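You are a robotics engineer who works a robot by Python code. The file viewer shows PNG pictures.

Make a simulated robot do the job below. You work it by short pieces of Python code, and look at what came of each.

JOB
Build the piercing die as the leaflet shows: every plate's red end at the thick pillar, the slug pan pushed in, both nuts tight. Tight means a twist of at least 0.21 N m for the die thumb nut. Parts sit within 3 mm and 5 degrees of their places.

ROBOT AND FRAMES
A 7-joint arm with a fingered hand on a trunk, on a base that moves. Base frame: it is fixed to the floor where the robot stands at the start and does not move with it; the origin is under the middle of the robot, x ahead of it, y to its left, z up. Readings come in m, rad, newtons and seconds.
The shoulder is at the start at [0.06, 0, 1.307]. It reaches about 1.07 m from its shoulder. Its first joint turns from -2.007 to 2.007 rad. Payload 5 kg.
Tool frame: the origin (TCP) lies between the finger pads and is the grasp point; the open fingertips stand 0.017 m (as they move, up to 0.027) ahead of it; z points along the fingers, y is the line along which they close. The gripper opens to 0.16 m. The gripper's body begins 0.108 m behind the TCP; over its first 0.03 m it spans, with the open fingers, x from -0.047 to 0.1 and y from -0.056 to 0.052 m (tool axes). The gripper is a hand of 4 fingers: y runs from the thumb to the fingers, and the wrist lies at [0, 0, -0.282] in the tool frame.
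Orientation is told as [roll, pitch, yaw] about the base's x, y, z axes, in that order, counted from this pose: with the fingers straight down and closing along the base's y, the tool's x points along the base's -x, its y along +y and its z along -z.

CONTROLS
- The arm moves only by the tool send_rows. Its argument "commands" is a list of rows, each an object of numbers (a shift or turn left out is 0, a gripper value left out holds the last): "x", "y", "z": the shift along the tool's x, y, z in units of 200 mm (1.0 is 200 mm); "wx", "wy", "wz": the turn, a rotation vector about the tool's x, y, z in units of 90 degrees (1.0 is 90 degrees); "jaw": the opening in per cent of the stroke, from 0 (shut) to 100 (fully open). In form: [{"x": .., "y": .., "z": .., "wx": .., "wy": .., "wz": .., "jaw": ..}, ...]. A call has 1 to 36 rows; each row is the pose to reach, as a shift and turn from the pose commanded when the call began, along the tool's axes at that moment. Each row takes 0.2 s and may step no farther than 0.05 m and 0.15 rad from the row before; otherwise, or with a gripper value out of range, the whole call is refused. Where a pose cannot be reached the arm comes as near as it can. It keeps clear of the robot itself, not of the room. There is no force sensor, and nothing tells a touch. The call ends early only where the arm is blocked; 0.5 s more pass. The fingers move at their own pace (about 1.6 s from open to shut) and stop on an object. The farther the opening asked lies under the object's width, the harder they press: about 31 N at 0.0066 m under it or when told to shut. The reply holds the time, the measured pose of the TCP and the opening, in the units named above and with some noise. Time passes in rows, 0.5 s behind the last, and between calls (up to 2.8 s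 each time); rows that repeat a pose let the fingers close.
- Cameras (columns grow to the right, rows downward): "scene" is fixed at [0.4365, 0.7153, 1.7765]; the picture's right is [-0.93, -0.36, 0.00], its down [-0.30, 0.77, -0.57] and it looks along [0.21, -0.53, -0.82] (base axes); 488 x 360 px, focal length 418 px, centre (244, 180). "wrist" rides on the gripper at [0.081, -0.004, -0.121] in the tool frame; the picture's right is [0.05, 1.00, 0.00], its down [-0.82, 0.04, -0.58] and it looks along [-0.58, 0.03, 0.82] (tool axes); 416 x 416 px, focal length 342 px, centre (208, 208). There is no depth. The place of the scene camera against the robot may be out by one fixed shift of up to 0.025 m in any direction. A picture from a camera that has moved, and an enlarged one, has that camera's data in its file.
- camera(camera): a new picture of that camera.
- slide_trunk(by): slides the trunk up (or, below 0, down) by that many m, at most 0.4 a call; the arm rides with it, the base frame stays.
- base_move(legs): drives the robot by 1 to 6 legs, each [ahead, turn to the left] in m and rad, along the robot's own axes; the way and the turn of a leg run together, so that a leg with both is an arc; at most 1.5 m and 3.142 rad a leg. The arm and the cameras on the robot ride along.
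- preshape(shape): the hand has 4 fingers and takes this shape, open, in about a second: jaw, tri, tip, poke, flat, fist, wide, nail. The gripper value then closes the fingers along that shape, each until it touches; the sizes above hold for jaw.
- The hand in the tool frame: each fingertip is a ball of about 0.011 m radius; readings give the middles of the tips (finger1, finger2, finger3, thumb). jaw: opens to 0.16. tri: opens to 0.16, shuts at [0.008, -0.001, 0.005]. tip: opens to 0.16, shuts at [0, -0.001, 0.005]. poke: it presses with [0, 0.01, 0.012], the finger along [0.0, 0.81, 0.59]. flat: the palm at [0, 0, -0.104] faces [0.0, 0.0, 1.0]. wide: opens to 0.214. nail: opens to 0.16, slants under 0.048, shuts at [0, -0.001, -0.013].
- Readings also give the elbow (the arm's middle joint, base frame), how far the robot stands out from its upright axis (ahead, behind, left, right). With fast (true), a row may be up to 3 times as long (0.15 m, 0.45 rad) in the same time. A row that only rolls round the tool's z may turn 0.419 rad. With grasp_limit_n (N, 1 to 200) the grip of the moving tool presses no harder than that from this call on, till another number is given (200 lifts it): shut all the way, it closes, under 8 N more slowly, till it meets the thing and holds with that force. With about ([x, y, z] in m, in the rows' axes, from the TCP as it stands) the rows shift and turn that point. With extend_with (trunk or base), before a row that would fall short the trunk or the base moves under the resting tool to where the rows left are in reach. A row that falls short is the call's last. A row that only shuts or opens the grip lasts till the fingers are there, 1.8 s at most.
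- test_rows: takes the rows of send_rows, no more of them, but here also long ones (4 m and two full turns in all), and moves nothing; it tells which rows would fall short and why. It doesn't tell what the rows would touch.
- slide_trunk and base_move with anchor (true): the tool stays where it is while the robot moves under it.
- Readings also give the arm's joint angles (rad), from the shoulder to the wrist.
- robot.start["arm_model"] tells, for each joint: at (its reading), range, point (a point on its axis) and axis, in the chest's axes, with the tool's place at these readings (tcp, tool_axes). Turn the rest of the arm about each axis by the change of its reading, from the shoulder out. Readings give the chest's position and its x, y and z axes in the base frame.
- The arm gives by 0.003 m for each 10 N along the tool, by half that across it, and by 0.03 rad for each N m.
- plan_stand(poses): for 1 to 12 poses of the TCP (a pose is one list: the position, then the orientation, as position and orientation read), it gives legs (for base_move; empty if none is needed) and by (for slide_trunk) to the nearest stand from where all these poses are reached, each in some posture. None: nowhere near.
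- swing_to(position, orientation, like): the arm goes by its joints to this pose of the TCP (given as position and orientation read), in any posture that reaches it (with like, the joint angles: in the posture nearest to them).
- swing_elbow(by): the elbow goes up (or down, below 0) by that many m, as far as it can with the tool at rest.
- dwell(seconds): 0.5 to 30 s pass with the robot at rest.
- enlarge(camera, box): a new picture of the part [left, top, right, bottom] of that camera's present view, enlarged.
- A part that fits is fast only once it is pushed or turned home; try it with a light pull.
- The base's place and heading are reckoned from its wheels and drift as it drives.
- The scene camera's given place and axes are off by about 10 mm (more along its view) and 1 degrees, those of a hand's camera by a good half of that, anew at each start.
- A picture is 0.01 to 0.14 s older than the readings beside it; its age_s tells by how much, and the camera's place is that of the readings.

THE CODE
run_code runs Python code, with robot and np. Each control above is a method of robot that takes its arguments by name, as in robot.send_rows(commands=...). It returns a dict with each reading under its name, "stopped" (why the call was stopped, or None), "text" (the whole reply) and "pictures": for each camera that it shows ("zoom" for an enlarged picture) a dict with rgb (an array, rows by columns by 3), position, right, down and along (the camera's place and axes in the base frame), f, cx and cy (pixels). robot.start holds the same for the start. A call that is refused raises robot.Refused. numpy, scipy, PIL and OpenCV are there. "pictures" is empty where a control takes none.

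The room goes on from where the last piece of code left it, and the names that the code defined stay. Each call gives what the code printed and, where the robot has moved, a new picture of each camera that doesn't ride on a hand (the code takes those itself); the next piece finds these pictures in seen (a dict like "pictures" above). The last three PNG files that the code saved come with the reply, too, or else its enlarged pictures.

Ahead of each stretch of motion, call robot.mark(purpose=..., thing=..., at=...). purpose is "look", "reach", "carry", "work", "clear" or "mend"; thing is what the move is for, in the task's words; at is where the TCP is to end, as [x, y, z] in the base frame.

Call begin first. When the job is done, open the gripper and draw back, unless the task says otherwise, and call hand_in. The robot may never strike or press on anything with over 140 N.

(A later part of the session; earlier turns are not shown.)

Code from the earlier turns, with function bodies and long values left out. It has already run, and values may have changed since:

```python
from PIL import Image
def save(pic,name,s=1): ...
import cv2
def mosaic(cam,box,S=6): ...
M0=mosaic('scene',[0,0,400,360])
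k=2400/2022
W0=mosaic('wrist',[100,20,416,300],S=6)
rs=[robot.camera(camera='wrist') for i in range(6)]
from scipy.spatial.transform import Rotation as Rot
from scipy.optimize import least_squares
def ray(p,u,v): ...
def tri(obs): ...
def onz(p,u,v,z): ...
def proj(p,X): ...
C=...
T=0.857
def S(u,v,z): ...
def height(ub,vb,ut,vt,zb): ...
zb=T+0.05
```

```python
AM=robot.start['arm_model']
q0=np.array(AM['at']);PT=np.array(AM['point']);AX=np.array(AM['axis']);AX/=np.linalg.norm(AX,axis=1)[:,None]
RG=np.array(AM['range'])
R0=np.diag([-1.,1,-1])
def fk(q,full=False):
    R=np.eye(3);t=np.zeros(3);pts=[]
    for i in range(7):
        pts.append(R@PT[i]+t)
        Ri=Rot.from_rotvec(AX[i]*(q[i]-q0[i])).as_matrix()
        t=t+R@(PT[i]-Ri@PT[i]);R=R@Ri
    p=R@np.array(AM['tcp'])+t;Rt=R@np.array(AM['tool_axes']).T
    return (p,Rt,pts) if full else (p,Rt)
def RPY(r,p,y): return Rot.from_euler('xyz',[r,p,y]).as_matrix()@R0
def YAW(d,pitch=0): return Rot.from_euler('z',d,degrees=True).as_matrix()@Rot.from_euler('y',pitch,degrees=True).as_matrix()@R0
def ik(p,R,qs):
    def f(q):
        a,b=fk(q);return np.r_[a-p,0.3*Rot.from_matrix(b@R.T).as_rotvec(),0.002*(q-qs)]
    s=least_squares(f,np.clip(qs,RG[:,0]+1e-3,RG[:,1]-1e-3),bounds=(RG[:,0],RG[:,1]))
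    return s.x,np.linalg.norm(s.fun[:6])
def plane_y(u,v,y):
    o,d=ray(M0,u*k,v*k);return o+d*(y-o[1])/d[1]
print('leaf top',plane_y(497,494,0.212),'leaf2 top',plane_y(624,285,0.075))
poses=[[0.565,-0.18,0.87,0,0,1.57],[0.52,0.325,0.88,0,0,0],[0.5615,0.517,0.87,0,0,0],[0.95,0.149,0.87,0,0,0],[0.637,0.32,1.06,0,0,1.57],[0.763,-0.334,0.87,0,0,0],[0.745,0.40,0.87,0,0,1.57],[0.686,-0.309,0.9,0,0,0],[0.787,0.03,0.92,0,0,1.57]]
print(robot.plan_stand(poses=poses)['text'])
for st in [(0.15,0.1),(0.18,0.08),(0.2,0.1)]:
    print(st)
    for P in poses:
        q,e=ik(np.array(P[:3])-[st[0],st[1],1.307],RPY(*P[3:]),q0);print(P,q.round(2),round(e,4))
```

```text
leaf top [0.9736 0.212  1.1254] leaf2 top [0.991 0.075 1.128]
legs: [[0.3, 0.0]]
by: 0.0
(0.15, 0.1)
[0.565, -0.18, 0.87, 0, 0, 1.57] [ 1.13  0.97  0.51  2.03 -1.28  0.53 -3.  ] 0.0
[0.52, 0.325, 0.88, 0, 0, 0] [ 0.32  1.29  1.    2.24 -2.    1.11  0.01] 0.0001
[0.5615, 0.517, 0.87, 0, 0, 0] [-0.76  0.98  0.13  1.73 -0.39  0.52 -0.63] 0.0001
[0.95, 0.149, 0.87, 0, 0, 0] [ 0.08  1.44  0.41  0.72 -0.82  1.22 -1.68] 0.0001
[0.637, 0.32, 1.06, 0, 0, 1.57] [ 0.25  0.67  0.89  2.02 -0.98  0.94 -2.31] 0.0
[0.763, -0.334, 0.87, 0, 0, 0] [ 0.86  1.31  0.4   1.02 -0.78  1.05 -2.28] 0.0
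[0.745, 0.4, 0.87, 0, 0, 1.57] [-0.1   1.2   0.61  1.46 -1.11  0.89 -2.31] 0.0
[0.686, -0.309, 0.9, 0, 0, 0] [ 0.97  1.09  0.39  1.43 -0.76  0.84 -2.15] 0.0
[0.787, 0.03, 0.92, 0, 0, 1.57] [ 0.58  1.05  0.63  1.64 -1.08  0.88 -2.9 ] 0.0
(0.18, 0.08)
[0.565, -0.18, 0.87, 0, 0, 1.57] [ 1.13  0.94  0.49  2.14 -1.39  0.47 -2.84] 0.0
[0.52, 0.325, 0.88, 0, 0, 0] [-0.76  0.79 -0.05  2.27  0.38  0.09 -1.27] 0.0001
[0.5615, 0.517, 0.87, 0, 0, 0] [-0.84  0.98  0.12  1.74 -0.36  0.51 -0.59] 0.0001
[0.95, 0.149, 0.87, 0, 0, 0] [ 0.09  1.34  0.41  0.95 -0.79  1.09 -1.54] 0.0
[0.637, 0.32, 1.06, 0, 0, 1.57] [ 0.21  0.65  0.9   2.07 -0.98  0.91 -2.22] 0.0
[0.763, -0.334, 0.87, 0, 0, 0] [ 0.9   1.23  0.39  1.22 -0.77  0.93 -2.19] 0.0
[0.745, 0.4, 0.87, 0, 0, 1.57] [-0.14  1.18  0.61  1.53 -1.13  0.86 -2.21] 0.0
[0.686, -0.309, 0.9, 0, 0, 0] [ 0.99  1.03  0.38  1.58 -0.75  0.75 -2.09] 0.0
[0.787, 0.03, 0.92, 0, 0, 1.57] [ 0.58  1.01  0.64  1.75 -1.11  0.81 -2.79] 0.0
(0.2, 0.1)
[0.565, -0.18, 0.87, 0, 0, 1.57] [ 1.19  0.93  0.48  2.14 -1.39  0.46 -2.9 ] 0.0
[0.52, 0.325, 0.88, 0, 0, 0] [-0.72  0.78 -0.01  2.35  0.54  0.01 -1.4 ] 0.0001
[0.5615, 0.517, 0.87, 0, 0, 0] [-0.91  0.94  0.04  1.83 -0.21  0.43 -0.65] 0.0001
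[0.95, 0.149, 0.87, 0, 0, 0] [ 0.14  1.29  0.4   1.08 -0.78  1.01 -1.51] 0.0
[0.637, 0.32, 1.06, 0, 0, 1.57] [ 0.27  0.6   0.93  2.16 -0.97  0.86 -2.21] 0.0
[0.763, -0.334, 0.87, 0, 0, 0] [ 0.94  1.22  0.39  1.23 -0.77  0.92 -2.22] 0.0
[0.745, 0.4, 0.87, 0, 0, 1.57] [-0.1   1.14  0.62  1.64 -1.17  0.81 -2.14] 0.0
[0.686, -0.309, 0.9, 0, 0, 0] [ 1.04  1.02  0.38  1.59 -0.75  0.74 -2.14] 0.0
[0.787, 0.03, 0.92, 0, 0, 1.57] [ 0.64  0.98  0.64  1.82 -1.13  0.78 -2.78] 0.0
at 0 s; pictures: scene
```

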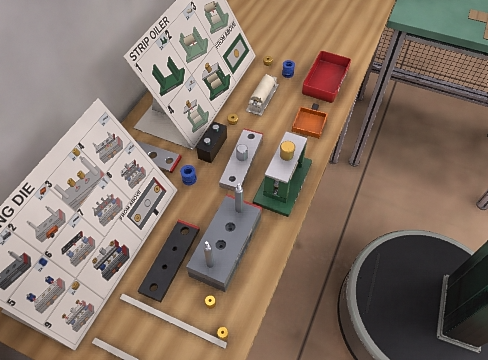

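```python
z=robot.enlarge(camera='scene',box=[244,180,488,360])['pictures']['zoom'];save(z,'a.png',1.5)
for u,v in [(1752,1470),(1770,1340),(1900,1210),(1790,1680),(1706,1560)]: print(S(u,v,0.28),S(u,v,0.05))
```

```text
[0.2791 0.0821 0.28  ] [ 0.2549 -0.0152  0.05  ]
[ 0.2899 -0.0215  0.28  ] [ 0.2674 -0.1347  0.05  ]
[ 0.22   -0.1648  0.28  ] [ 0.1868 -0.3001  0.05  ]
[0.2201 0.2179 0.28  ] [0.1869 0.1415 0.05  ]
[0.2941 0.1582 0.28  ] [0.2722 0.0726 0.05  ]
at 0 s; pictures: a.png
```

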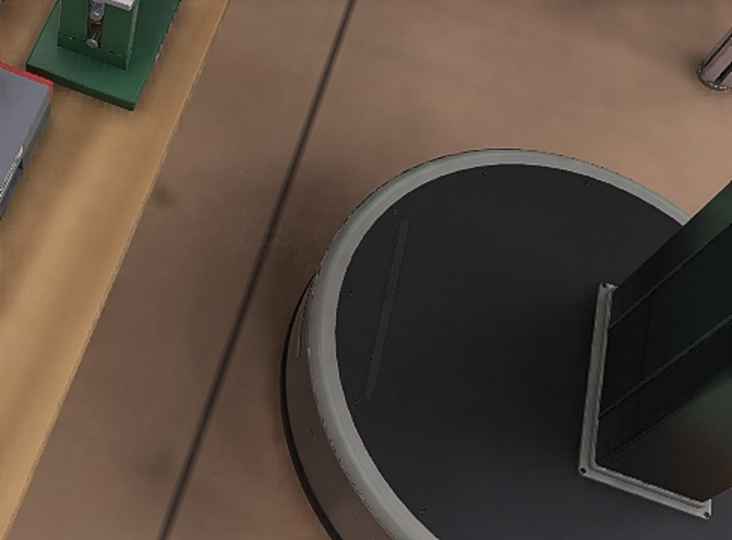

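```python
robot.mark(purpose='reach',thing='slug pan',at=[0.622,-0.301,1.272])
r=robot.base_move(legs=[[0.2,0.0]])
print(r['text'])
w=robot.camera(camera='wrist')['pictures']['wrist']
def camtool(r,w):
    R=RPY(*r['orientation']);return R.T@(w['position']-np.array(r['position'])),R.T@w['right'],R.T@w['along']
print(camtool(r,w));print(camtool(robot.start,W0))
print(w['position'],w['right'],w['along'])
save(w,'b.png',2)
```

```text
t: 2.1
position: [0.6218, -0.3027, 1.2725]
orientation: [-0.001, -0.001, -0.003]
finger_gap: 0.1601
shape: jaw
fingertips: [[0.0288, 0.0895, 0.0072], [0.0, 0.09, 0.0069], [-0.0295, 0.0896, 0.0076], [-0.0001, -0.0917, 0.0038]]
joint angles: [1.354, 0.199, 0.74, 1.852, -0.529, 1.354, -2.515]
elbow: [0.3074, -0.0975, 1.6815]
trunk travel left (down, up): [-0.916, 0.074]
robot x, y, heading: [0.2018, 0.0019, -0.0]
stands out: [0.488, 0.302, 0.345, 0.41]
chest position: [0.2001, -0.0, 1.3087]
chest axes: [[1.0, -0.0004, 0.0003], [0.0004, 1.0, 0.0], [-0.0003, 0.0, 1.0]]
(array([ 0.0808, -0.0055, -0.1206]), array([ 0.0526,  0.9986, -0.0016]), array([-0.5767,  0.0316,  0.8163]))
(array([ 0.0819, -0.0065, -0.1201]), array([ 0.0526,  0.9986, -0.003 ]), array([-0.5759,  0.0328,  0.8169]))
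[ 0.5409 -0.3078  1.393 ] [-0.0496  0.9988  0.0005] [ 0.5776  0.0291 -0.8158]
at 2 s; pictures: scene, b.png
```

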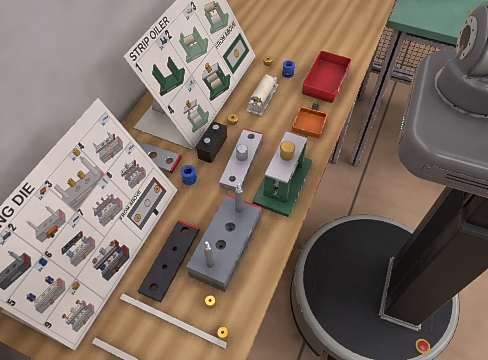

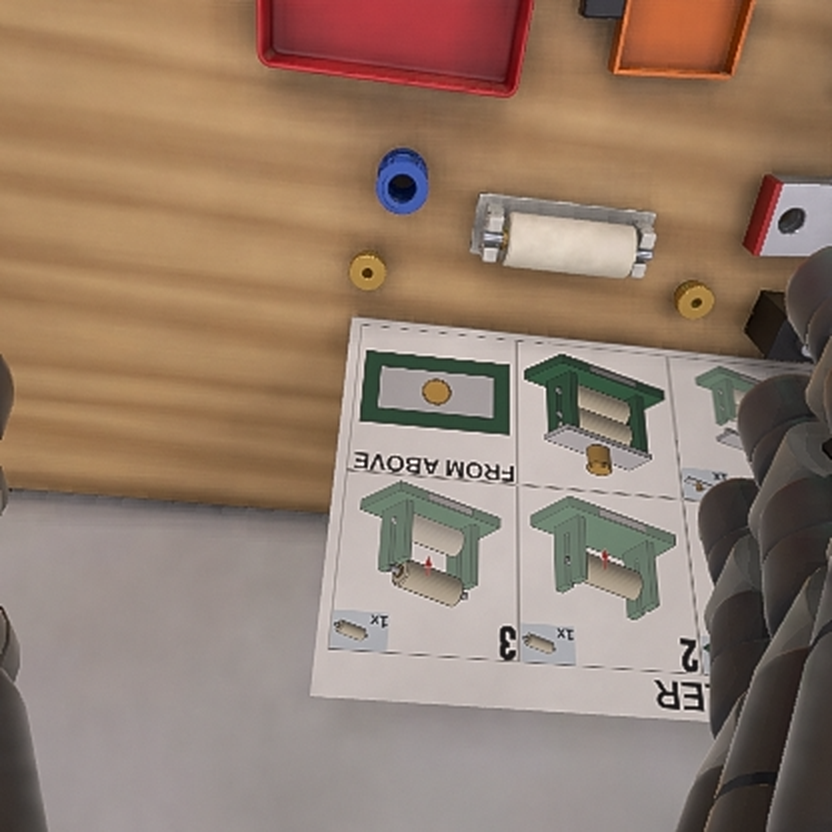

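```python
import pickle
from scipy.spatial.transform import Slerp
VIEWS={}
LOG=[]
class St: pass
st=St()
st.r=r; st.P=np.array([0.6221,-0.3022,1.2727]); st.R=YAW(np.degrees(-0.001)); st.jaw=100.
def snap(name,S=3,box=(0,0,416,416),cam='wrist'):
    v=mosaic(cam,list(box),S=S) if S>1 else robot.camera(camera=cam)['pictures'][cam]
    v['r']={k:x for k,x in st.r.items() if k not in('pictures','text')};v['Pc']=st.P.copy();v['Rc']=st.R.copy();v['cam']=cam
    VIEWS[name]=v;return v
VIEWS['w0']=W0;W0['r']={k:x for k,x in robot.start.items() if k not in('pictures','text')};W0['cam']='wrist'
snap('w1',S=4,box=(60,0,416,380))
def row(P,R,jaw=None):
    d=st.R.T@(P-st.P)/0.2;w=Rot.from_matrix(st.R.T@R).as_rotvec()/(np.pi/2)
    o=dict(x=d[0],y=d[1],z=d[2],wx=w[0],wy=w[1],wz=w[2])
    if jaw is not None:o['jaw']=jaw
    return {k:float(v) for k,v in o.items()}
def plan(wps,v=0.045,w=0.135,blend=0.04,ease=True,minrows=1):
    """wps: list of (P,R,jaw or None). Smooth corners, steps within the limits."""
    Ps=[st.P]+[np.array(x[0],float) for x in wps];Rs=[st.R]
    Js=[st.jaw]
    for x in wps:
        Rs.append(x[1] if x[1] is not None else Rs[-1]);Js.append(x[2] if len(x)>2 and x[2] is not None else Js[-1])
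    cost=[max(np.linalg.norm(Ps[i+1]-Ps[i])/v,Rot.from_matrix(Rs[i].T@Rs[i+1]).magnitude()/w,1e-3) for i in range(len(wps))]
    c=np.r_[0,np.cumsum(cost)];sl=Slerp(c,Rot.from_matrix(np.array(Rs)));PA=np.array(Ps)
    def lin(s): return np.array([np.interp(s,c,PA[:,i]) for i in range(3)])
    def pos(s):
        for i in range(1,len(c)-1):
            b=min(blend/v,cost[i-1]/2,cost[i]/2)
            if b>0 and abs(s-c[i])<b:
                t=(s-c[i]+b)/(2*b);return (1-t)**2*lin(c[i]-b)+2*t*(1-t)*PA[i]+t*t*lin(c[i]+b)
        return lin(s)
    n=max(minrows,int(np.ceil(c[-1]+(1.8 if ease and c[-1]>0.8 else 0))))
    wt=np.ones(n)
    if ease and n>=4: wt[0]=0.5;wt[-1]=0.25;wt[-2]=0.65
    elif ease and n==3: wt[0]=0.7;wt[-1]=0.5
    elif ease and n==2: wt[-1]=0.6
    ss=np.cumsum(wt)/wt.sum()*c[-1];ss[-1]=c[-1]
    return [(pos(s),sl(min(s,c[-1])).as_matrix(),float(np.interp(s,c,Js))) for s in ss]
def rows_of(path,usejaw=True): return [row(P,R,J if usejaw else None) for P,R,J in path]
def report(r):
    R=RPY(*r['orientation'])
    print('t',r['t'],'stop',r['stopped'],'pos',r['position'],'err mm',((np.array(r['position'])-st.P)*1000).round(1),'rot err',Rot.from_matrix(R@st.R.T).as_rotvec().round(3),'gap',r['finger_gap'],'q',r['joint angles'],'chest',r['chest position'])
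def run(path,**kw):
    assert len(path)<=36,len(path)
    r=robot.send_rows(commands=rows_of(path),**kw)
    st.P,st.R,st.jaw=path[-1][0].copy(),path[-1][1].copy(),path[-1][2]
    st.r=r;LOG.append((st.P.copy(),st.R.copy(),{k:x for k,x in r.items() if k not in('pictures',)}))
    report(r)
    if r['stopped']: print(r['text'])
    return r
def test(path): print(robot.test_rows(commands=rows_of(path))['text'])
pth=plan([([0.565,-0.185,1.03],YAW(88),40),([0.565,-0.185,0.87],None,None)])
print(len(pth));test(pth)
for yaw in (60,75): test(plan([([0.565,-0.185,1.03],YAW(yaw),40),([0.565,-0.185,0.87],None,None)]))
```

```text
17
every row is in reach
fingertips at the last pose, as now bent (base frame): [[0.474, -0.212, 0.864], [0.475, -0.182, 0.864], [0.476, -0.152, 0.864], [0.657, -0.189, 0.867]]
every row is in reach
fingertips at the last pose, as now bent (base frame): [[0.472, -0.166, 0.864], [0.487, -0.14, 0.864], [0.502, -0.114, 0.864], [0.645, -0.231, 0.867]]
every row is in reach
fingertips at the last pose, as now bent (base frame): [[0.47, -0.191, 0.864], [0.478, -0.162, 0.864], [0.486, -0.133, 0.864], [0.654, -0.209, 0.867]]
at 2 s; pictures: scene, 099_zoom.png, 100_zoom.png, 101_zoom.png
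```

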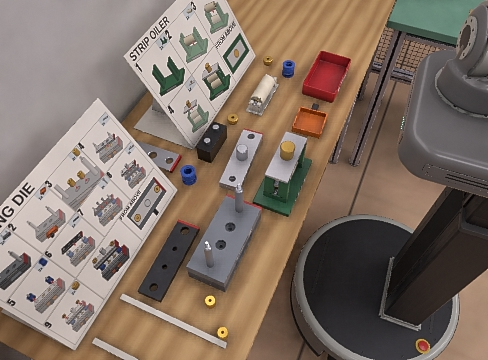

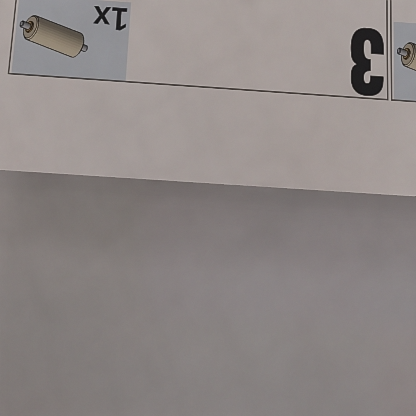

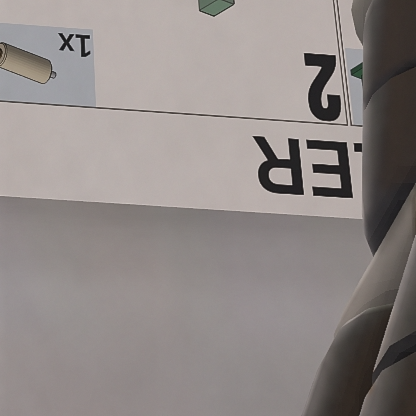

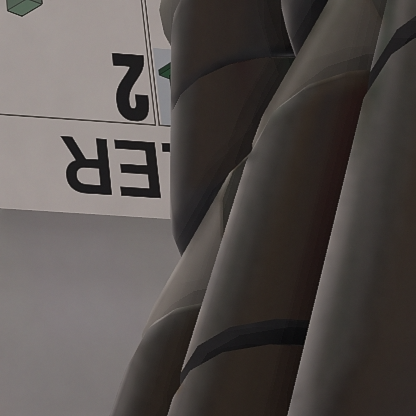

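```python
robot.mark(purpose='reach',thing='slug pan',at=[0.563,-0.185,0.87])
r=robot.preshape(shape='tip');st.r=r;print(r['text'])
w=robot.camera(camera='wrist')['pictures']['wrist'];print(w['position'],w['right'],w['along'])
pth=plan([([0.563,-0.19,1.04],YAW(88),30)])
r=run(pth);print(r['fingertips'])
v=snap('w2',S=3);save(v,'b.png',0.8)
print(v['position'],camtool(r,v))
```

```text
t: 3.0
position: [0.622, -0.3027, 1.2724]
orientation: [-0.001, -0.001, -0.003]
finger_gap: 0.1601
shape: tip
fingertips: [[0.0298, 0.1216, -0.0112], [0.0, 0.09, 0.0069], [-0.0304, 0.1207, -0.0114], [0.0007, -0.0928, 0.0043]]
joint angles: [1.354, 0.199, 0.74, 1.852, -0.529, 1.354, -2.515]
elbow: [0.3057, -0.0971, 1.6792]
trunk travel left (down, up): [-0.916, 0.074]
robot x, y, heading: [0.2017, 0.0019, -0.0]
stands out: [0.489, 0.302, 0.345, 0.41]
chest position: [0.2003, -0.0, 1.3087]
chest axes: [[1.0, -0.0004, 0.0], [0.0004, 1.0, 0.0001], [0.0, -0.0001, 1.0]]
[ 0.5411 -0.3078  1.3929] [-0.0496  0.9988  0.0006] [ 0.5773  0.0292 -0.816 ]
t 6.3 stop None pos [0.5654, -0.1918, 1.0419] err mm [ 2.4 -1.8  1.9] rot err [ 0.003  0.004 -0.003] gap 0.0487 q [1.555, 0.621, 1.11, 2.391, -1.164, 0.806, -3.019] chest [0.2002, -0.0, 1.3083]
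[[0.03, 0.122, -0.0125], [-0.0003, 0.0337, 0.0063], [-0.0305, 0.1217, -0.0117], [-0.0002, -0.0371, 0.0033]]
[ 0.5663 -0.2737  1.1614] (array([ 0.0814, -0.0035, -0.1198]), array([0.0539, 0.9986, 0.0004]), array([-0.5748,  0.0307,  0.8177]))
at 6 s; pictures: scene, b.png
```

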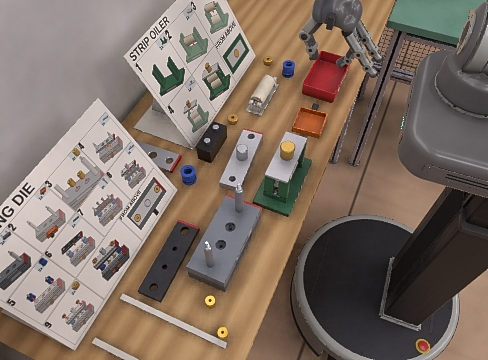

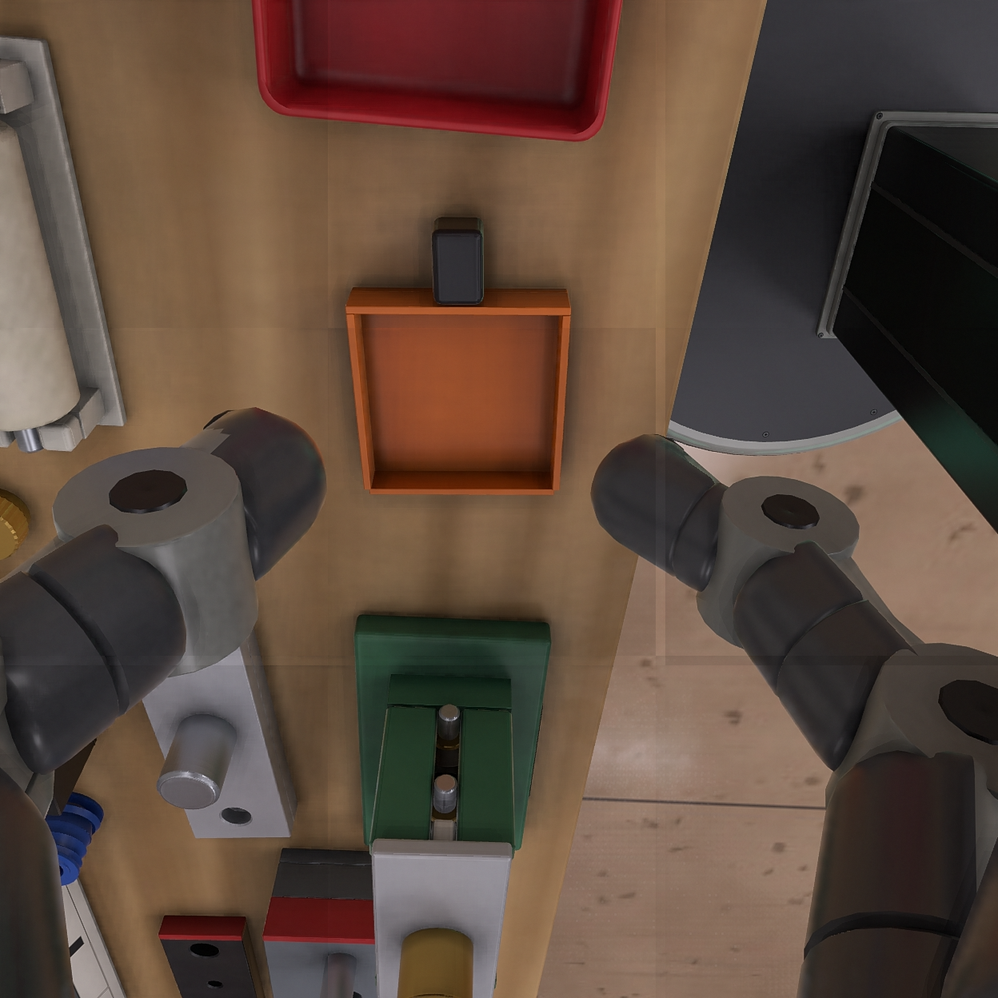

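```python
s2=snap('s2',S=6,box=(280,0,420,100),cam='scene')
im=s2['rgb'].copy()
R=RPY(*st.r['orientation']);P=np.array(st.r['position'])
for t in st.r['fingertips']+[[0,0,0],[0,0,-0.108]]:
    u=proj(s2,P+R@np.array(t));cv2.circle(im,tuple(u.astype(int).tolist()),4,(0,255,0),-1)
Image.fromarray(im).resize((1260,900),Image.LANCZOS).save('a.png')
```

```text
at 6 s; pictures: a.png
```

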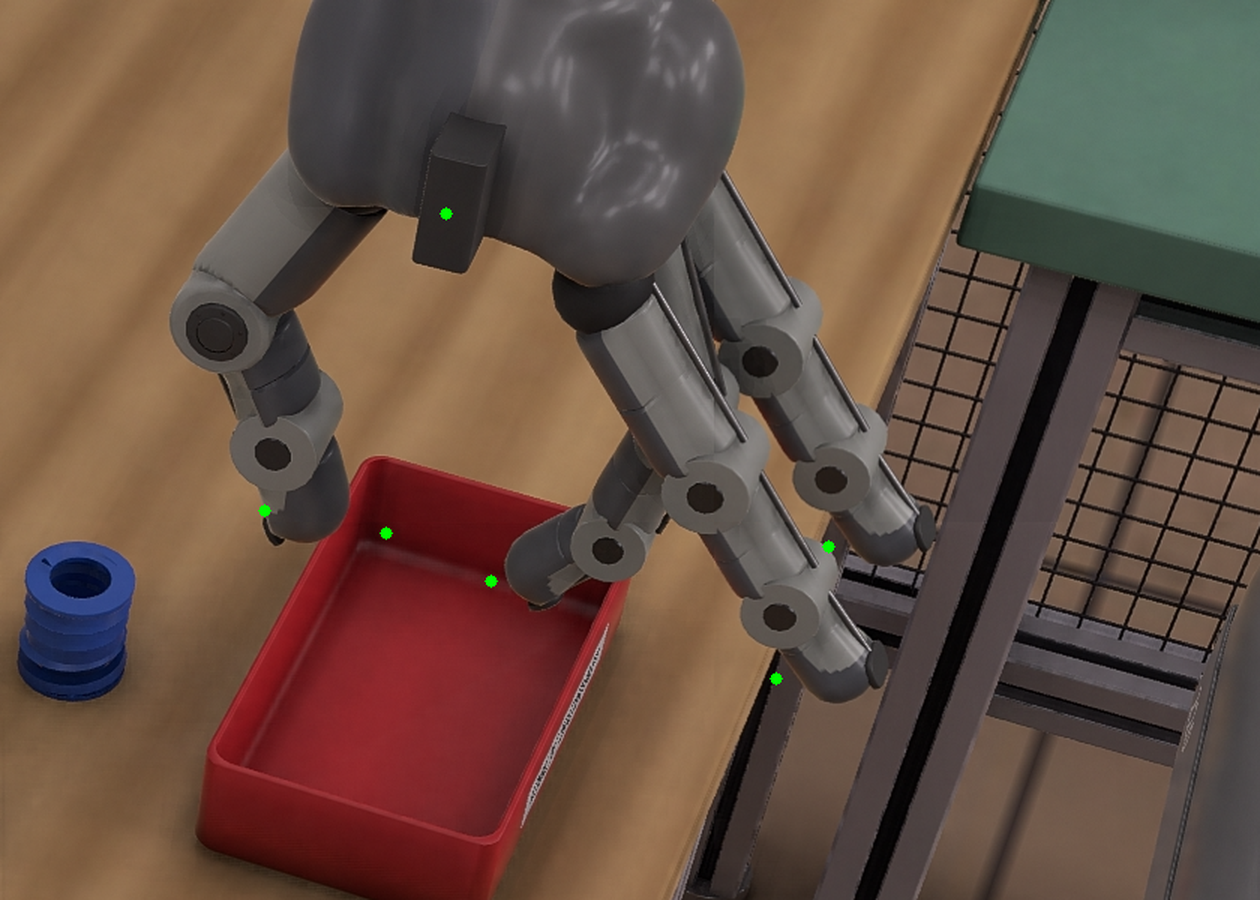

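```python
M0['cam']='scene';VIEWS['s0']=M0
OBS=[]  # (view, point, u, v, sigma in original px)
def add(view,d,scale=1.,sig=0.4,off=(0,0)):
    for n,(u,v) in d.items(): OBS.append((view,n,u*scale+off[0],v*scale+off[1],sig))
add('s0',{n:a for n,(a,b) in C.items()},k);add('w0',{n:b for n,(a,b) in C.items()})
add('s0',dict(top2=(1174,903),blk1=(934,1165),leaf2TR=(1000,-500),diec3=(1144,982)),k);OBS[:]=[o for o in OBS if o[1]!='leaf2TR']
add('w1',dict(nutA=(367,273),nutB=(696,302),sprA=(402,188),tophole=(791,220),pan2=(612,73),pan3=(736,77),leafBR=(352,319),rollbase=(479,195),rollbase2=(656,213)),2,0.6,(-240,0))
add('w2',dict(pan2=(347,307),pan1=(572,308),pan3=(370,493),pan4=(559,494),top2=(236,816),blk1=(204,950),diec3=(264,941),rollbase2=(126,424),rollbase=(47,43)),1/0.8,0.5)
# fingertip balls, known in the tool frame
KNOWN=[('s2','w2',3,311/1.5,506/1.5,1.0),('s2','w2',1,541/1.5,568/1.5,1.0),('s2','w2',2,836/1.5,668/1.5,1.0),('s2','w2',0,888/1.5,535/1.5,1.0)]
def corrected(v,c,own=None):
    """c: 6 numbers, shift and turn in the camera's own axes"""
    Rc=np.stack([v['right'],v['down'],v['along']],1);U,_,Vt=np.linalg.svd(Rc);Rc=U@Vt
    p=np.array(v['position'])+Rc@c[:3];Rn=Rc@Rot.from_rotvec(c[3:6]).as_matrix()
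    if own is not None: p=p+own[:3];Rn=Rot.from_rotvec(own[3:6]).as_matrix()@Rn
    d=dict(v);d.update(position=p,right=Rn[:,0],down=Rn[:,1],along=Rn[:,2]);return d
CAL=dict(scene=np.zeros(6),wrist=np.zeros(6));OWN={}
def V(n): 
    v=VIEWS[n];return corrected(v,CAL[v['cam']],OWN.get(n))
PTS={}
def BA(verbose=True):
    names=sorted({o[1] for o in OBS});vs=sorted({o[0] for o in OBS if VIEWS[o[0]]['cam']=='wrist'})
    X0=np.array([tri([(V(o[0]),o[2],o[3]) for o in OBS if o[1]==n])[0] for n in names])
    def unpack(x): return dict(scene=x[:6],wrist=x[6:12]),dict(zip(vs,x[12:12+6*len(vs)].reshape(-1,6))),dict(zip(names,x[12+6*len(vs):].reshape(-1,3)))
    def f(x):
        cal,own,X=unpack(x);cv={n:corrected(v,cal[v['cam']],own.get(n)) for n,v in VIEWS.items() if n in vs or v['cam']=='scene'};res=[]
        for vn,n,u,v,s in OBS:
            c=cv[vn];res+=list((proj(c,X[n])-[u,v])/(s*c['f']/380))
        for vn,rn,i,u,v,s in KNOWN:
            r=VIEWS[rn]['r'];c=cv[vn];res+=list((proj(c,np.array(r['position'])+RPY(*r['orientation'])@r['fingertips'][i])-[u,v])/(s*c['f']/380))
        res+=list(cal['scene']/np.r_[[.02]*3,[.017]*3])+list(cal['wrist']/np.r_[[.004]*3,[.008]*3])
        for n in vs: res+=list(own[n]/np.r_[[.002 if n=='w0' else .001]*3,[.002]*3])
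        return np.array(res)
    s=least_squares(f,np.r_[np.zeros(12+6*len(vs)),X0.ravel()],loss='soft_l1',x_scale=0.001)
    cal,own,X=unpack(s.x);CAL.update(cal);OWN.update(own);PTS.update(X)
    if verbose:
        print(CAL);print(OWN);print('cost',s.cost)
        for n in names: print(n,X[n],[(o[0],s.fun[2*i:2*i+2].round(1).tolist()) for i,o in enumerate(OBS) if o[1]==n])
        print(s.fun[2*len(OBS):2*len(OBS)+2*len(KNOWN)])
BA()
for n in('w0','w1','w2'):
    r=VIEWS[n]['r'];print(n,fk(r['joint angles'])[0]+r['chest position'],r['position'])
```

```text
{'scene': array([-0.0175, -0.0157,  0.017 , -0.0116,  0.0055,  0.0045]), 'wrist': array([ 0.0044, -0.0014, -0.0013, -0.0012,  0.0084,  0.0024])}
{'w0': array([ 0.0002, -0.0001,  0.0009, -0.0002, -0.0003, -0.0008]), 'w1': array([ 0.0001,  0.0004, -0.    ,  0.0008, -0.0002,  0.    ]), 'w2': array([ 0.0001, -0.0003, -0.0002, -0.0005, -0.0002,  0.0009])}
cost 12.836208918402408
blk1 [0.7553 0.3237 0.8703] [('s0', [-0.3, -0.2]), ('w2', [0.2, -0.0])]
diec3 [0.6882 0.2194 0.9159] [('s0', [0.2, 0.1]), ('w2', [-0.1, 0.0])]
leafBR [ 0.8167 -0.3392  0.8585] [('s0', [-0.8, -0.5]), ('w0', [0.1, 0.0]), ('w1', [-0.0, -0.7])]
nutA [ 0.7684 -0.3259  0.8727] [('s0', [0.5, 0.1]), ('w0', [-0.1, -0.2]), ('w1', [0.1, 0.6])]
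nutB [ 0.7805 -0.0509  0.8746] [('s0', [0.3, -0.1]), ('w0', [-0.1, -0.5]), ('w1', [0.2, 0.9])]
pan1 [ 0.5299 -0.1597  0.8761] [('s0', [0.4, -0.2]), ('w0', [0.7, -0.0]), ('w2', [-0.2, -0.4])]
pan2 [ 0.6119 -0.1588  0.876 ] [('s0', [-0.8, -0.5]), ('w0', [-0.2, -0.1]), ('w1', [1.3, 0.4]), ('w2', [0.3, -0.3])]
pan3 [ 0.6095 -0.0753  0.8755] [('s0', [0.0, 1.1]), ('w0', [-0.1, 0.6]), ('w1', [-2.1, -0.5]), ('w2', [0.1, 0.6])]
pan4 [ 0.53   -0.0776  0.8778] [('s0', [0.2, -1.3]), ('w0', [0.3, -1.1]), ('w2', [-0.8, -0.0])]
rollbase [ 0.703  -0.24    0.8604] [('s0', [0.1, 0.8]), ('w0', [-0.1, 0.5]), ('w1', [0.5, -1.3]), ('w2', [-0.2, -0.1])]
rollbase2 [ 0.7108 -0.0999  0.862 ] [('s0', [-0.2, 0.3]), ('w0', [-0.3, 0.8]), ('w1', [-0.7, -0.1]), ('w2', [0.5, 0.3])]
sprA [ 0.6916 -0.3006  0.8944] [('s0', [0.8, 0.5]), ('w0', [0.0, 0.1]), ('w1', [-0.1, 0.3])]
top2 [0.702  0.1496 0.8796] [('s0', [-0.2, -0.1]), ('w2', [0.1, -0.0])]
tophole [0.7056 0.0001 0.879 ] [('s0', [0.1, 0.1]), ('w0', [-0.3, 0.0]), ('w1', [0.3, 0.1])]
[-0.2461 -0.7687  0.0333  0.2411 -0.2707  0.2563 -0.3197 -0.1174]
w0 [ 0.4206 -0.3016  1.2735] [0.4228, -0.3012, 1.2724]
w1 [ 0.6219 -0.3014  1.2741] [0.6218, -0.3027, 1.2725]
w2 [ 0.5636 -0.1897  1.0424] [0.5654, -0.1918, 1.0419]
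at 6 s; pictures: none, as the robot has not moved
```

```python
w2=V('w2');s0=V('s0');w0=V('w0')
def S(u,v,z): return onz(V('s0'),u*k,v*k,z)
for u,v in [(434,232),(483,232),(434,305),(483,305),(347,307),(572,308),(370,493),(559,494)]: print((u,v),onz(w2,u/.8,v/.8,0.876))
print('pan bottom front',onz(w2,352/.8,289/.8,0.857),onz(w2,568/.8,290/.8,0.857),'handle low',onz(w2,458/.8,217/.8,0.858),'tray',onz(w2,440/.8,128/.8,0.895))
print(tri([(w2,458/.8,268/.8),(w0,1060,741),(s0,1594*k,539*k)]))
def height(ub,vb,ut,vt,zb):
    B=S(ub,vb,zb);o,d=ray(V('s0'),ut*k,vt*k)
    t=((B[:2]-o[:2])@d[:2])/(d[:2]@d[:2]);return B,o+t*d
print(height(1139,1475,1134,1434,T),height(955,1397,943,1349,T))
for n,(u,v) in dict(c1=(1134,1434),c2=(943,1349),c3=(1144,982),c4=(1322,1049),pk1=(1163,1146),pk2=(1116,1237),pl1=(1210,1057),pl2=(1062,1335)).items(): print(n,S(u,v,0.911))
for n,(u,v,h) in dict(bt1=(1062,1519,.022),bt2=(1125,1680,.022),sprB=(950,861,.037),oil1=(1460,1097,0),oil2=(1277,1027,0),edge1=(1245,1815,0),edge2=(1995,10,0)).items(): print(n,S(u,v,T+h))
Image.fromarray(M0['rgb'][1080:1800,1080:1700]).resize((930,1080),Image.LANCZOS).save('a.png')
```

```text
(434, 232) [ 0.5796 -0.1865  0.876 ]
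(483, 232) [ 0.5626 -0.1867  0.876 ]
(434, 305) [ 0.5803 -0.1599  0.876 ]
(483, 305) [ 0.5624 -0.1602  0.876 ]
(347, 307) [ 0.612  -0.1587  0.876 ]
(572, 308) [ 0.5298 -0.1595  0.876 ]
(370, 493) [ 0.6095 -0.0759  0.876 ]
(559, 494) [ 0.5294 -0.0764  0.876 ]
pan bottom front [ 0.6128 -0.1582  0.857 ] [ 0.5297 -0.1591  0.857 ] handle low [ 0.5718 -0.1864  0.858 ] tray [ 0.5758 -0.2236  0.895 ]
(array([ 0.5707, -0.1737,  0.8767]), [0.0008, 0.0006, 0.0004])
(array([0.6093, 0.4239, 0.857 ]), array([0.6095, 0.424 , 0.9088])) (array([0.7004, 0.4203, 0.857 ]), array([0.6997, 0.4197, 0.9127]))
c1 [0.6092 0.4247 0.911 ]
c2 [0.7002 0.4192 0.911 ]
c3 [0.6898 0.2165 0.911 ]
c4 [0.5978 0.2209 0.911 ]
pk1 [0.6484 0.2948 0.911 ]
pk2 [0.651  0.3441 0.911 ]
pl1 [0.6453 0.2437 0.911 ]
pl2 [0.655 0.395 0.911]
bt1 [0.6291 0.4599 0.879 ]
bt2 [0.5786 0.5116 0.879 ]
sprB [0.8134 0.1754 0.894 ]
oil1 [0.534  0.1921 0.857 ]
oil2 [0.6318 0.1869 0.857 ]
edge1 [0.5159 0.5384 0.857 ]
edge2 [ 0.4408 -0.8062  0.857 ]
at 6 s; pictures: a.png
```

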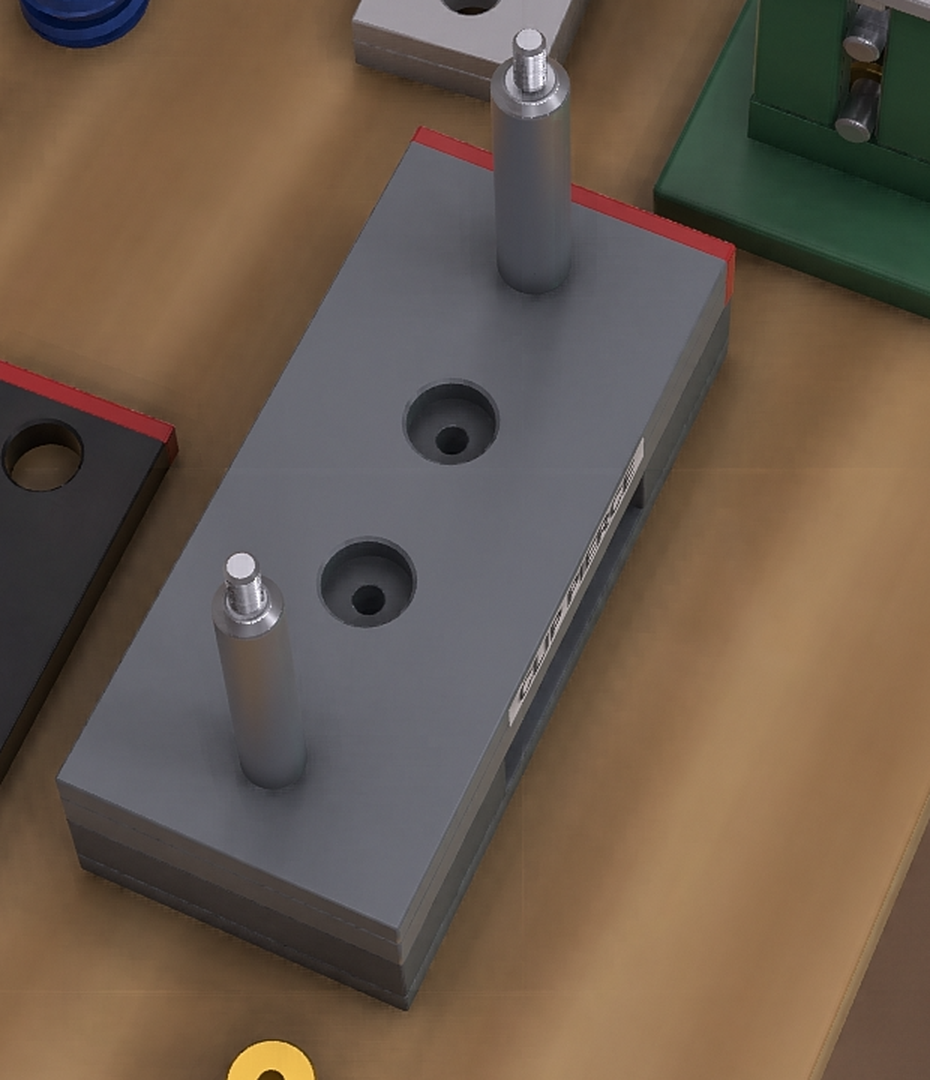

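```python
def ORI(yaw,lean=0,roll=0): return Rot.from_euler('xyz',[roll,-lean,yaw],degrees=True).as_matrix()@R0
def bias(): return np.array(st.r['position'])-st.P
Rg=ORI(90.5,20,2.5)
ball=np.array([0.5712,-0.1735,0.8705])
Pg=ball-Rg@np.array([0,-0.0012,0.0048])
print(Pg)
pre=Pg+np.array([0,0,0.03])-bias()
pth=plan([(pre,Rg,26)])
test(pth+[(Pg-bias(),Rg,26)])
robot.mark(purpose='reach',thing='slug pan',at=Pg.tolist())
r=run(pth);print(r['fingertips'])
v=snap('w3',S=3);save(v,'b.png',0.8)
print(camtool(r,v))
```

```text
[ 0.5702 -0.1752  0.8751]
would fall short: row 3, 4, 5, 6 (row 3: joint 7 at its end (1 is at the shoulder); short by 0.042 m and 0.105 rad; another posture of the arm reaches the last pose; with extend_with the robot looks for a place from which the rows are in reach)
fingertips at the last pose, as now bent (base frame): [[0.447, -0.209, 0.88], [0.533, -0.173, 0.869], [0.446, -0.153, 0.9], [0.604, -0.172, 0.868]]
t 7.8 stop None pos [0.5677, -0.1807, 0.9798] err mm [-0.1 -7.3 76.6] rot err [-0.198 -0.022 -0.03 ] gap 0.0446 q [1.658, 1.089, 1.187, 2.309, -1.541, 1.086, -3.012] chest [0.1991, -0.0004, 1.3073]
[[0.0299, 0.1256, -0.015], [0.0, 0.0313, 0.0067], [-0.0305, 0.1257, -0.015], [-0.0001, -0.034, 0.0039]]
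(array([ 0.0834, -0.0034, -0.1201]), array([ 0.0505,  0.9987, -0.0016]), array([-0.5769,  0.0304,  0.8162]))
at 8 s; pictures: scene, b.png
```

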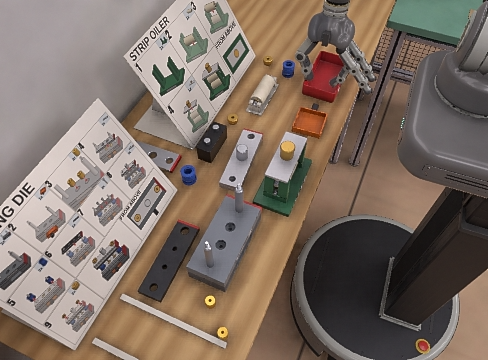

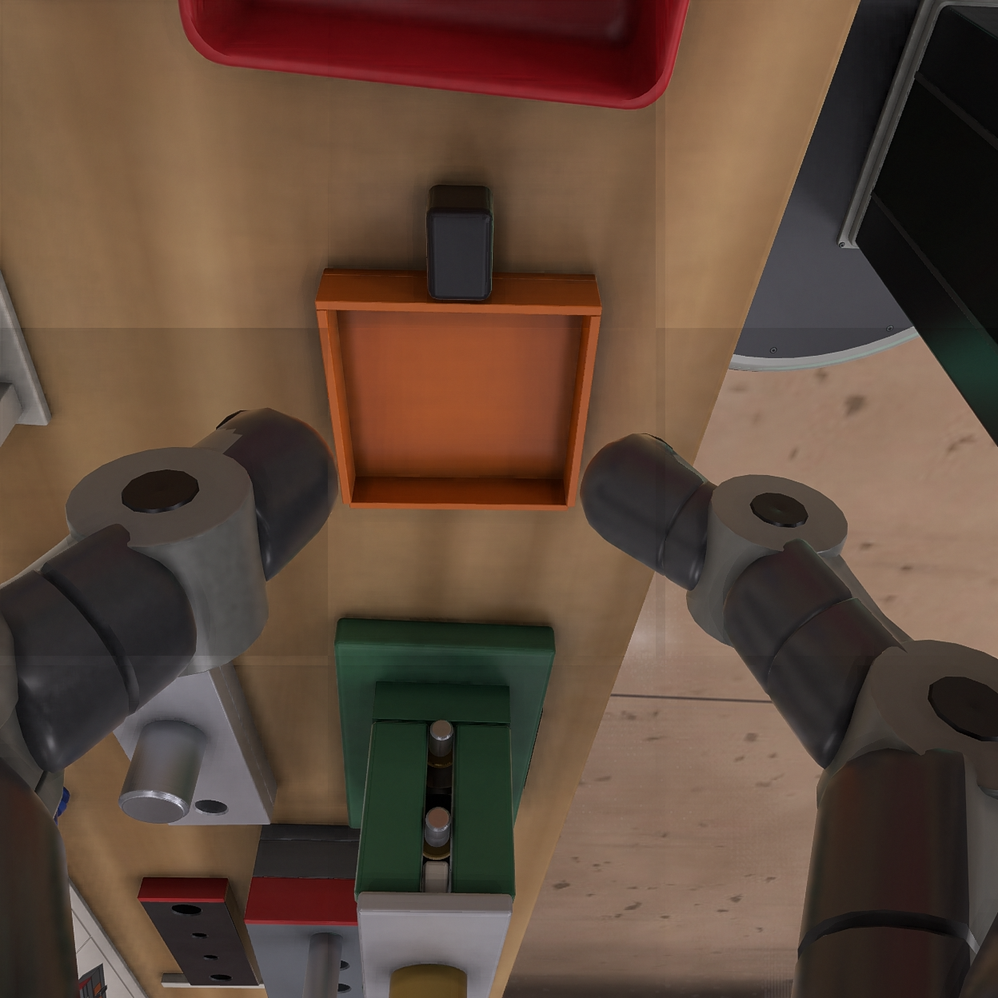

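```python
def sync():
    st.P=np.array(st.r['position']);st.R=RPY(*st.r['orientation'])
sync()
print(st.r['text'])
print(robot.test_rows(commands=[dict(x=0.)])['text'])
CH=np.array([0.2,0,1.308])
def manifold(P,R,qs,q3s):
    for q3 in q3s:
        def f(q):
            a,b=fk(q);return np.r_[a+CH-P,0.3*Rot.from_matrix(b@R.T).as_rotvec(),q[2]-q3]
        s=least_squares(f,qs);qs=s.x;print('  ',s.x.round(2),round(np.linalg.norm(s.fun),4),'elbow',(fk(s.x,True)[2][3]+CH).round(3))
for lean in(20,12,8):
    print(lean);manifold(Pg,ORI(90.5,lean,2.5),np.array(st.r['joint angles']),[1.0,1.2,1.4,1.6])
for lean in (20,15,12,9):
  for yaw in (90.5,88):
    print(lean,yaw);test(plan([(Pg+[0,0,0.03],ORI(yaw,lean,2.5),26),(Pg,None,26)]))
```

```text
t: 7.8
position: [0.5677, -0.1807, 0.9798]
orientation: [0.02, -0.151, 1.555]
finger_gap: 0.0446
shape: tip
fingertips: [[0.0299, 0.1256, -0.015], [0.0, 0.0313, 0.0067], [-0.0305, 0.1257, -0.015], [-0.0001, -0.034, 0.0039]]
joint angles: [1.658, 1.089, 1.187, 2.309, -1.541, 1.086, -3.012]
elbow: [0.2634, -0.3493, 1.4735]
out of reach, approached as far as the arm can: row 3 (row 3: joint 7 at its end (1 is at the shoulder); short by 0.04 m and 0.105 rad)
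joints allow a turn about the tool's z of: [6.283, 0.0]
trunk travel left (down, up): [-0.916, 0.074]
robot x, y, heading: [0.2017, 0.0019, -0.0]
stands out: [0.454, 0.302, 0.345, 0.435]
chest position: [0.1991, -0.0004, 1.3073]
chest axes: [[1.0, -0.0004, -0.0003], [0.0004, 1.0, -0.0006], [0.0003, 0.0006, 1.0]]
every row is in reach
fingertips at the last pose, as now bent (base frame): [[0.442, -0.211, 0.993], [0.535, -0.18, 0.975], [0.443, -0.152, 1.002], [0.601, -0.181, 0.976]]
20
   [ 1.61  1.38  1.    2.11 -1.56  1.06 -3.22] 0.0 elbow [ 0.277 -0.385  1.361]
   [ 1.77  1.69  1.2   2.11 -1.94  1.48 -3.29] 0.0 elbow [ 0.22  -0.382  1.249]
   [ 1.89  2.09  1.4   2.11 -2.44  2.04 -3.57] 0.0 elbow [ 0.194 -0.327  1.109]
   [ 1.93  2.49  1.6   2.11 -3.24  2.77 -4.23] 0.0 elbow [ 0.216 -0.233  1.   ]
12
   [ 1.57  1.34  1.    2.19 -1.75  1.07 -3.  ] 0.0 elbow [ 0.294 -0.381  1.376]
   [ 1.74  1.67  1.2   2.19 -2.11  1.52 -3.15] 0.0 elbow [ 0.233 -0.384  1.254]
   [ 1.87  2.14  1.4   2.19 -2.67  2.16 -3.56] 0.0 elbow [ 0.202 -0.32   1.095]
   [ 1.89  2.53  1.6   2.17 -3.75  3.14 -4.57] 0.006 elbow [ 0.227 -0.224  0.992]
8
   [ 1.54  1.33  1.    2.22 -1.85  1.09 -2.89] 0.0 elbow [ 0.304 -0.38   1.38 ]
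   [ 1.72  1.68  1.2   2.22 -2.2   1.56 -3.09] 0.0 elbow [ 0.241 -0.385  1.253]
   [ 1.86  2.17  1.4   2.22 -2.81  2.25 -3.59] 0.0 elbow [ 0.207 -0.314  1.084]
   [ 1.85  2.51  1.6   2.18 -3.79  3.14 -4.54] 0.0143 elbow [ 0.234 -0.232  0.997]
20 90.5
would fall short: row 1, 2, 3, 4, 5 (row 1: joint 7 at its end (1 is at the shoulder); short by 0.014 m and 0.035 rad; another posture of the arm reaches the last pose; with extend_with the robot looks for a place from which the rows are in reach)
fingertips at the last pose, as now bent (base frame): [[0.446, -0.212, 0.884], [0.538, -0.174, 0.871], [0.445, -0.155, 0.905], [0.604, -0.173, 0.87]]
20 88
would fall short: row 1, 2, 3, 4, 5 (row 1: joint 7 at its end (1 is at the shoulder); short by 0.013 m and 0.035 rad; another posture of the arm reaches the last pose; with extend_with the robot looks for a place from which the rows are in reach)
fingertips at the last pose, as now bent (base frame): [[0.444, -0.206, 0.884], [0.538, -0.173, 0.871], [0.446, -0.15, 0.905], [0.604, -0.175, 0.87]]
15 90.5
would fall short: row 1, 2, 3, 4, 5 (row 1: joint 7 at its end (1 is at the shoulder); short by 0.008 m and 0.017 rad; another posture of the arm reaches the last pose; with extend_with the robot looks for a place from which the rows are in reach)
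fingertips at the last pose, as now bent (base frame): [[0.446, -0.211, 0.887], [0.538, -0.174, 0.871], [0.445, -0.153, 0.903], [0.604, -0.174, 0.87]]
15 88
would fall short: row 2, 3, 4, 5 (row 2: joint 7 at its end (1 is at the shoulder); short by 0.022 m and 0.035 rad; another posture of the arm reaches the last pose; with extend_with the robot looks for a place from which the rows are in reach)
fingertips at the last pose, as now bent (base frame): [[0.444, -0.205, 0.887], [0.538, -0.173, 0.871], [0.446, -0.147, 0.903], [0.604, -0.175, 0.87]]
12 90.5
every row is in reach
fingertips at the last pose, as now bent (base frame): [[0.446, -0.21, 0.889], [0.538, -0.175, 0.871], [0.445, -0.151, 0.902], [0.604, -0.174, 0.87]]
12 88
every row is in reach
fingertips at the last pose, as now bent (base frame): [[0.444, -0.205, 0.889], [0.538, -0.173, 0.871], [0.447, -0.146, 0.902], [0.604, -0.175, 0.87]]
9 90.5
every row is in reach
fingertips at the last pose, as now bent (base frame): [[0.446, -0.209, 0.891], [0.538, -0.175, 0.871], [0.445, -0.15, 0.9], [0.604, -0.174, 0.87]]
9 88
every row is in reach
fingertips at the last pose, as now bent (base frame): [[0.445, -0.204, 0.891], [0.538, -0.173, 0.871], [0.447, -0.145, 0.9], [0.604, -0.176, 0.87]]
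at 8 s; pictures: scene
```

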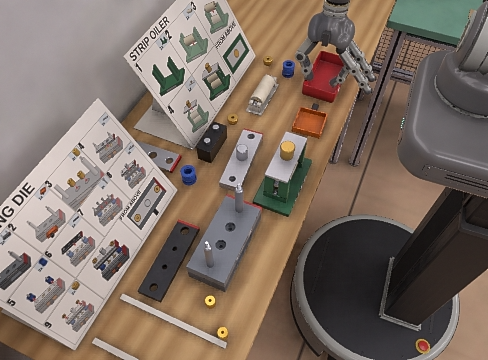

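```python
from scipy.ndimage import map_coordinates,gaussian_filter
def gim(v,sig=1.0):
    key=('g',sig)
    base=v['rgb']
    c=_GC.get((id(base),sig))
    if c is None:
        c=cv2.GaussianBlur(np.sqrt(base.astype(np.float32)+4)*16,(0,0),sig);_GC[(id(base),sig)]=c
        if len(_GC)>14: _GC.pop(next(iter(_GC)))
    return c
_GC={}
def findedge(v,uv,n,w,sig=1.0,pol=0,thr=1.5):
    im=gim(v,sig);H,W=im.shape[:2];s=np.arange(-w-1,w+1.01,0.5);t=np.stack([-n[:,1],n[:,0]],1)
    acc=0
    for a in(-1.5,0,1.5):
        p=uv[:,None,:]+s[None,:,None]*n[:,None,:]+a*t[:,None,:]-0.5
        acc=acc+cv2.remap(im,p[...,0].astype(np.float32),p[...,1].astype(np.float32),cv2.INTER_LINEAR,borderMode=cv2.BORDER_REPLICATE)/3
    g=acc[:,2:]-acc[:,:-2];m=np.linalg.norm(g,axis=2)/1.7;s=s[1:-1]
    if pol: m=m*(np.sign(g.sum(2))==pol)
    pk=np.zeros_like(m);pk[:,1:-1]=m[:,1:-1]*((m[:,1:-1]>=m[:,2:])&(m[:,1:-1]>=m[:,:-2]))
    i=np.argmax(pk*np.exp(-0.5*(s/(0.8*w))**2),1).clip(1,len(s)-2);ar=np.arange(len(i))
    a,b,c=m[ar,i-1],m[ar,i],m[ar,i+1];d=(0.5*(a-c)/np.minimum(a-2*b+c,-1e-6)).clip(-1,1)
    ok=(pk[ar,i]>thr)&(uv[:,0]>3)&(uv[:,1]>3)&(uv[:,0]<W-3)&(uv[:,1]<H-3)
    return uv+(s[i]+0.5*d)[:,None]*n,ok
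def fitball(v,c,r,a0,a1):
    c=np.array(c,float);a=np.radians(np.linspace(a0,a1,50));n=np.stack([np.cos(a),np.sin(a)],1)
    for w in(14,8,4):
        e,ok=findedge(v,c+r*n,n,w);e=e[ok]
        s=least_squares(lambda x:np.linalg.norm(e-x[:2],axis=1)-x[2],np.r_[c,r],loss='cauchy',f_scale=0.7);c,r=s.x[:2],s.x[2]
    return c,r,np.median(abs(s.fun))
for n,c1,c2 in(('w2',(262,477),(645,492)),('w3',(272,476),(636,490))):
    v=VIEWS[n];print(n,fitball(v,np.array(c1)/.8,80,-100,30),fitball(v,np.array(c2)/.8,68,130,280),v['r']['fingertips'])
add('w3',dict(pan2=(316,307),pan1=(602,310),pan3=(347,508),pan4=(574,511),top2=(211,807),blk1=(186,909),diec3=(245,921),rollbase2=(50,421)),1/0.8,0.5)
BA(False);print(CAL,OWN)
w3=V('w3')
for u,v in [(427,209),(493,210),(429,299),(492,300)]: print((u,v),onz(w3,u/.8,v/.8,0.876))
for n in ('pan1','pan2','pan3','pan4'):print(PTS[n])
for n in('w2','w3'):
    r=VIEWS[n]['r'];p,R=fk(r['joint angles']);print(n,p+r['chest position'],r['position'],R.T@(VIEWS[n]['position']-p-r['chest position']))
Image.fromarray(VIEWS['w3']['rgb'][420:800,180:1000]).save('a.png')
```

```text
w2 (array([315.1329, 602.9648]), np.float64(91.82180282393558), np.float64(0.5520574614660276)) (array([811.9992, 617.106 ]), np.float64(71.9769800172529), np.float64(0.4684628290360351)) [[0.03, 0.122, -0.0125], [-0.0003, 0.0337, 0.0063], [-0.0305, 0.1217, -0.0117], [-0.0002, -0.0371, 0.0033]]
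w3 (array([332.7397, 603.3214]), np.float64(89.05317862297063), np.float64(0.5379222487392283)) (array([799.3119, 616.3813]), np.float64(72.62761902180053), np.float64(0.4182221247706508)) [[0.0299, 0.1256, -0.015], [0.0, 0.0313, 0.0067], [-0.0305, 0.1257, -0.015], [-0.0001, -0.034, 0.0039]]
{'scene': array([-0.0229, -0.0122,  0.0167, -0.0095,  0.0111,  0.0012]), 'wrist': array([ 0.0048, -0.0024, -0.0007, -0.0014,  0.0081,  0.0004])} {'w0': array([ 0.0005, -0.0001,  0.0009, -0.0004, -0.0002, -0.0009]), 'w1': array([ 0.    ,  0.0004, -0.    ,  0.0011, -0.0001, -0.0002]), 'w2': array([-0.0004,  0.0002,  0.    , -0.0009,  0.0006,  0.0001]), 'w3': array([ 0.0007, -0.0005, -0.0003,  0.0006, -0.0011,  0.001 ])}
(427, 209) [ 0.5787 -0.1881  0.876 ]
(493, 210) [ 0.5614 -0.1884  0.876 ]
(429, 299) [ 0.5786 -0.1614  0.876 ]
(492, 300) [ 0.5606 -0.1617  0.876 ]
[ 0.5289 -0.1602  0.8769]
[ 0.6106 -0.1592  0.8773]
[ 0.6089 -0.0755  0.8748]
[ 0.5287 -0.0781  0.8772]
w2 [ 0.5636 -0.1897  1.0424] [0.5654, -0.1918, 1.0419] [ 0.0835 -0.0053 -0.1192]
w3 [ 0.5666 -0.1816  0.9809] [0.5677, -0.1807, 0.9798] [ 0.0824 -0.0045 -0.1191]
at 8 s; pictures: a.png
```

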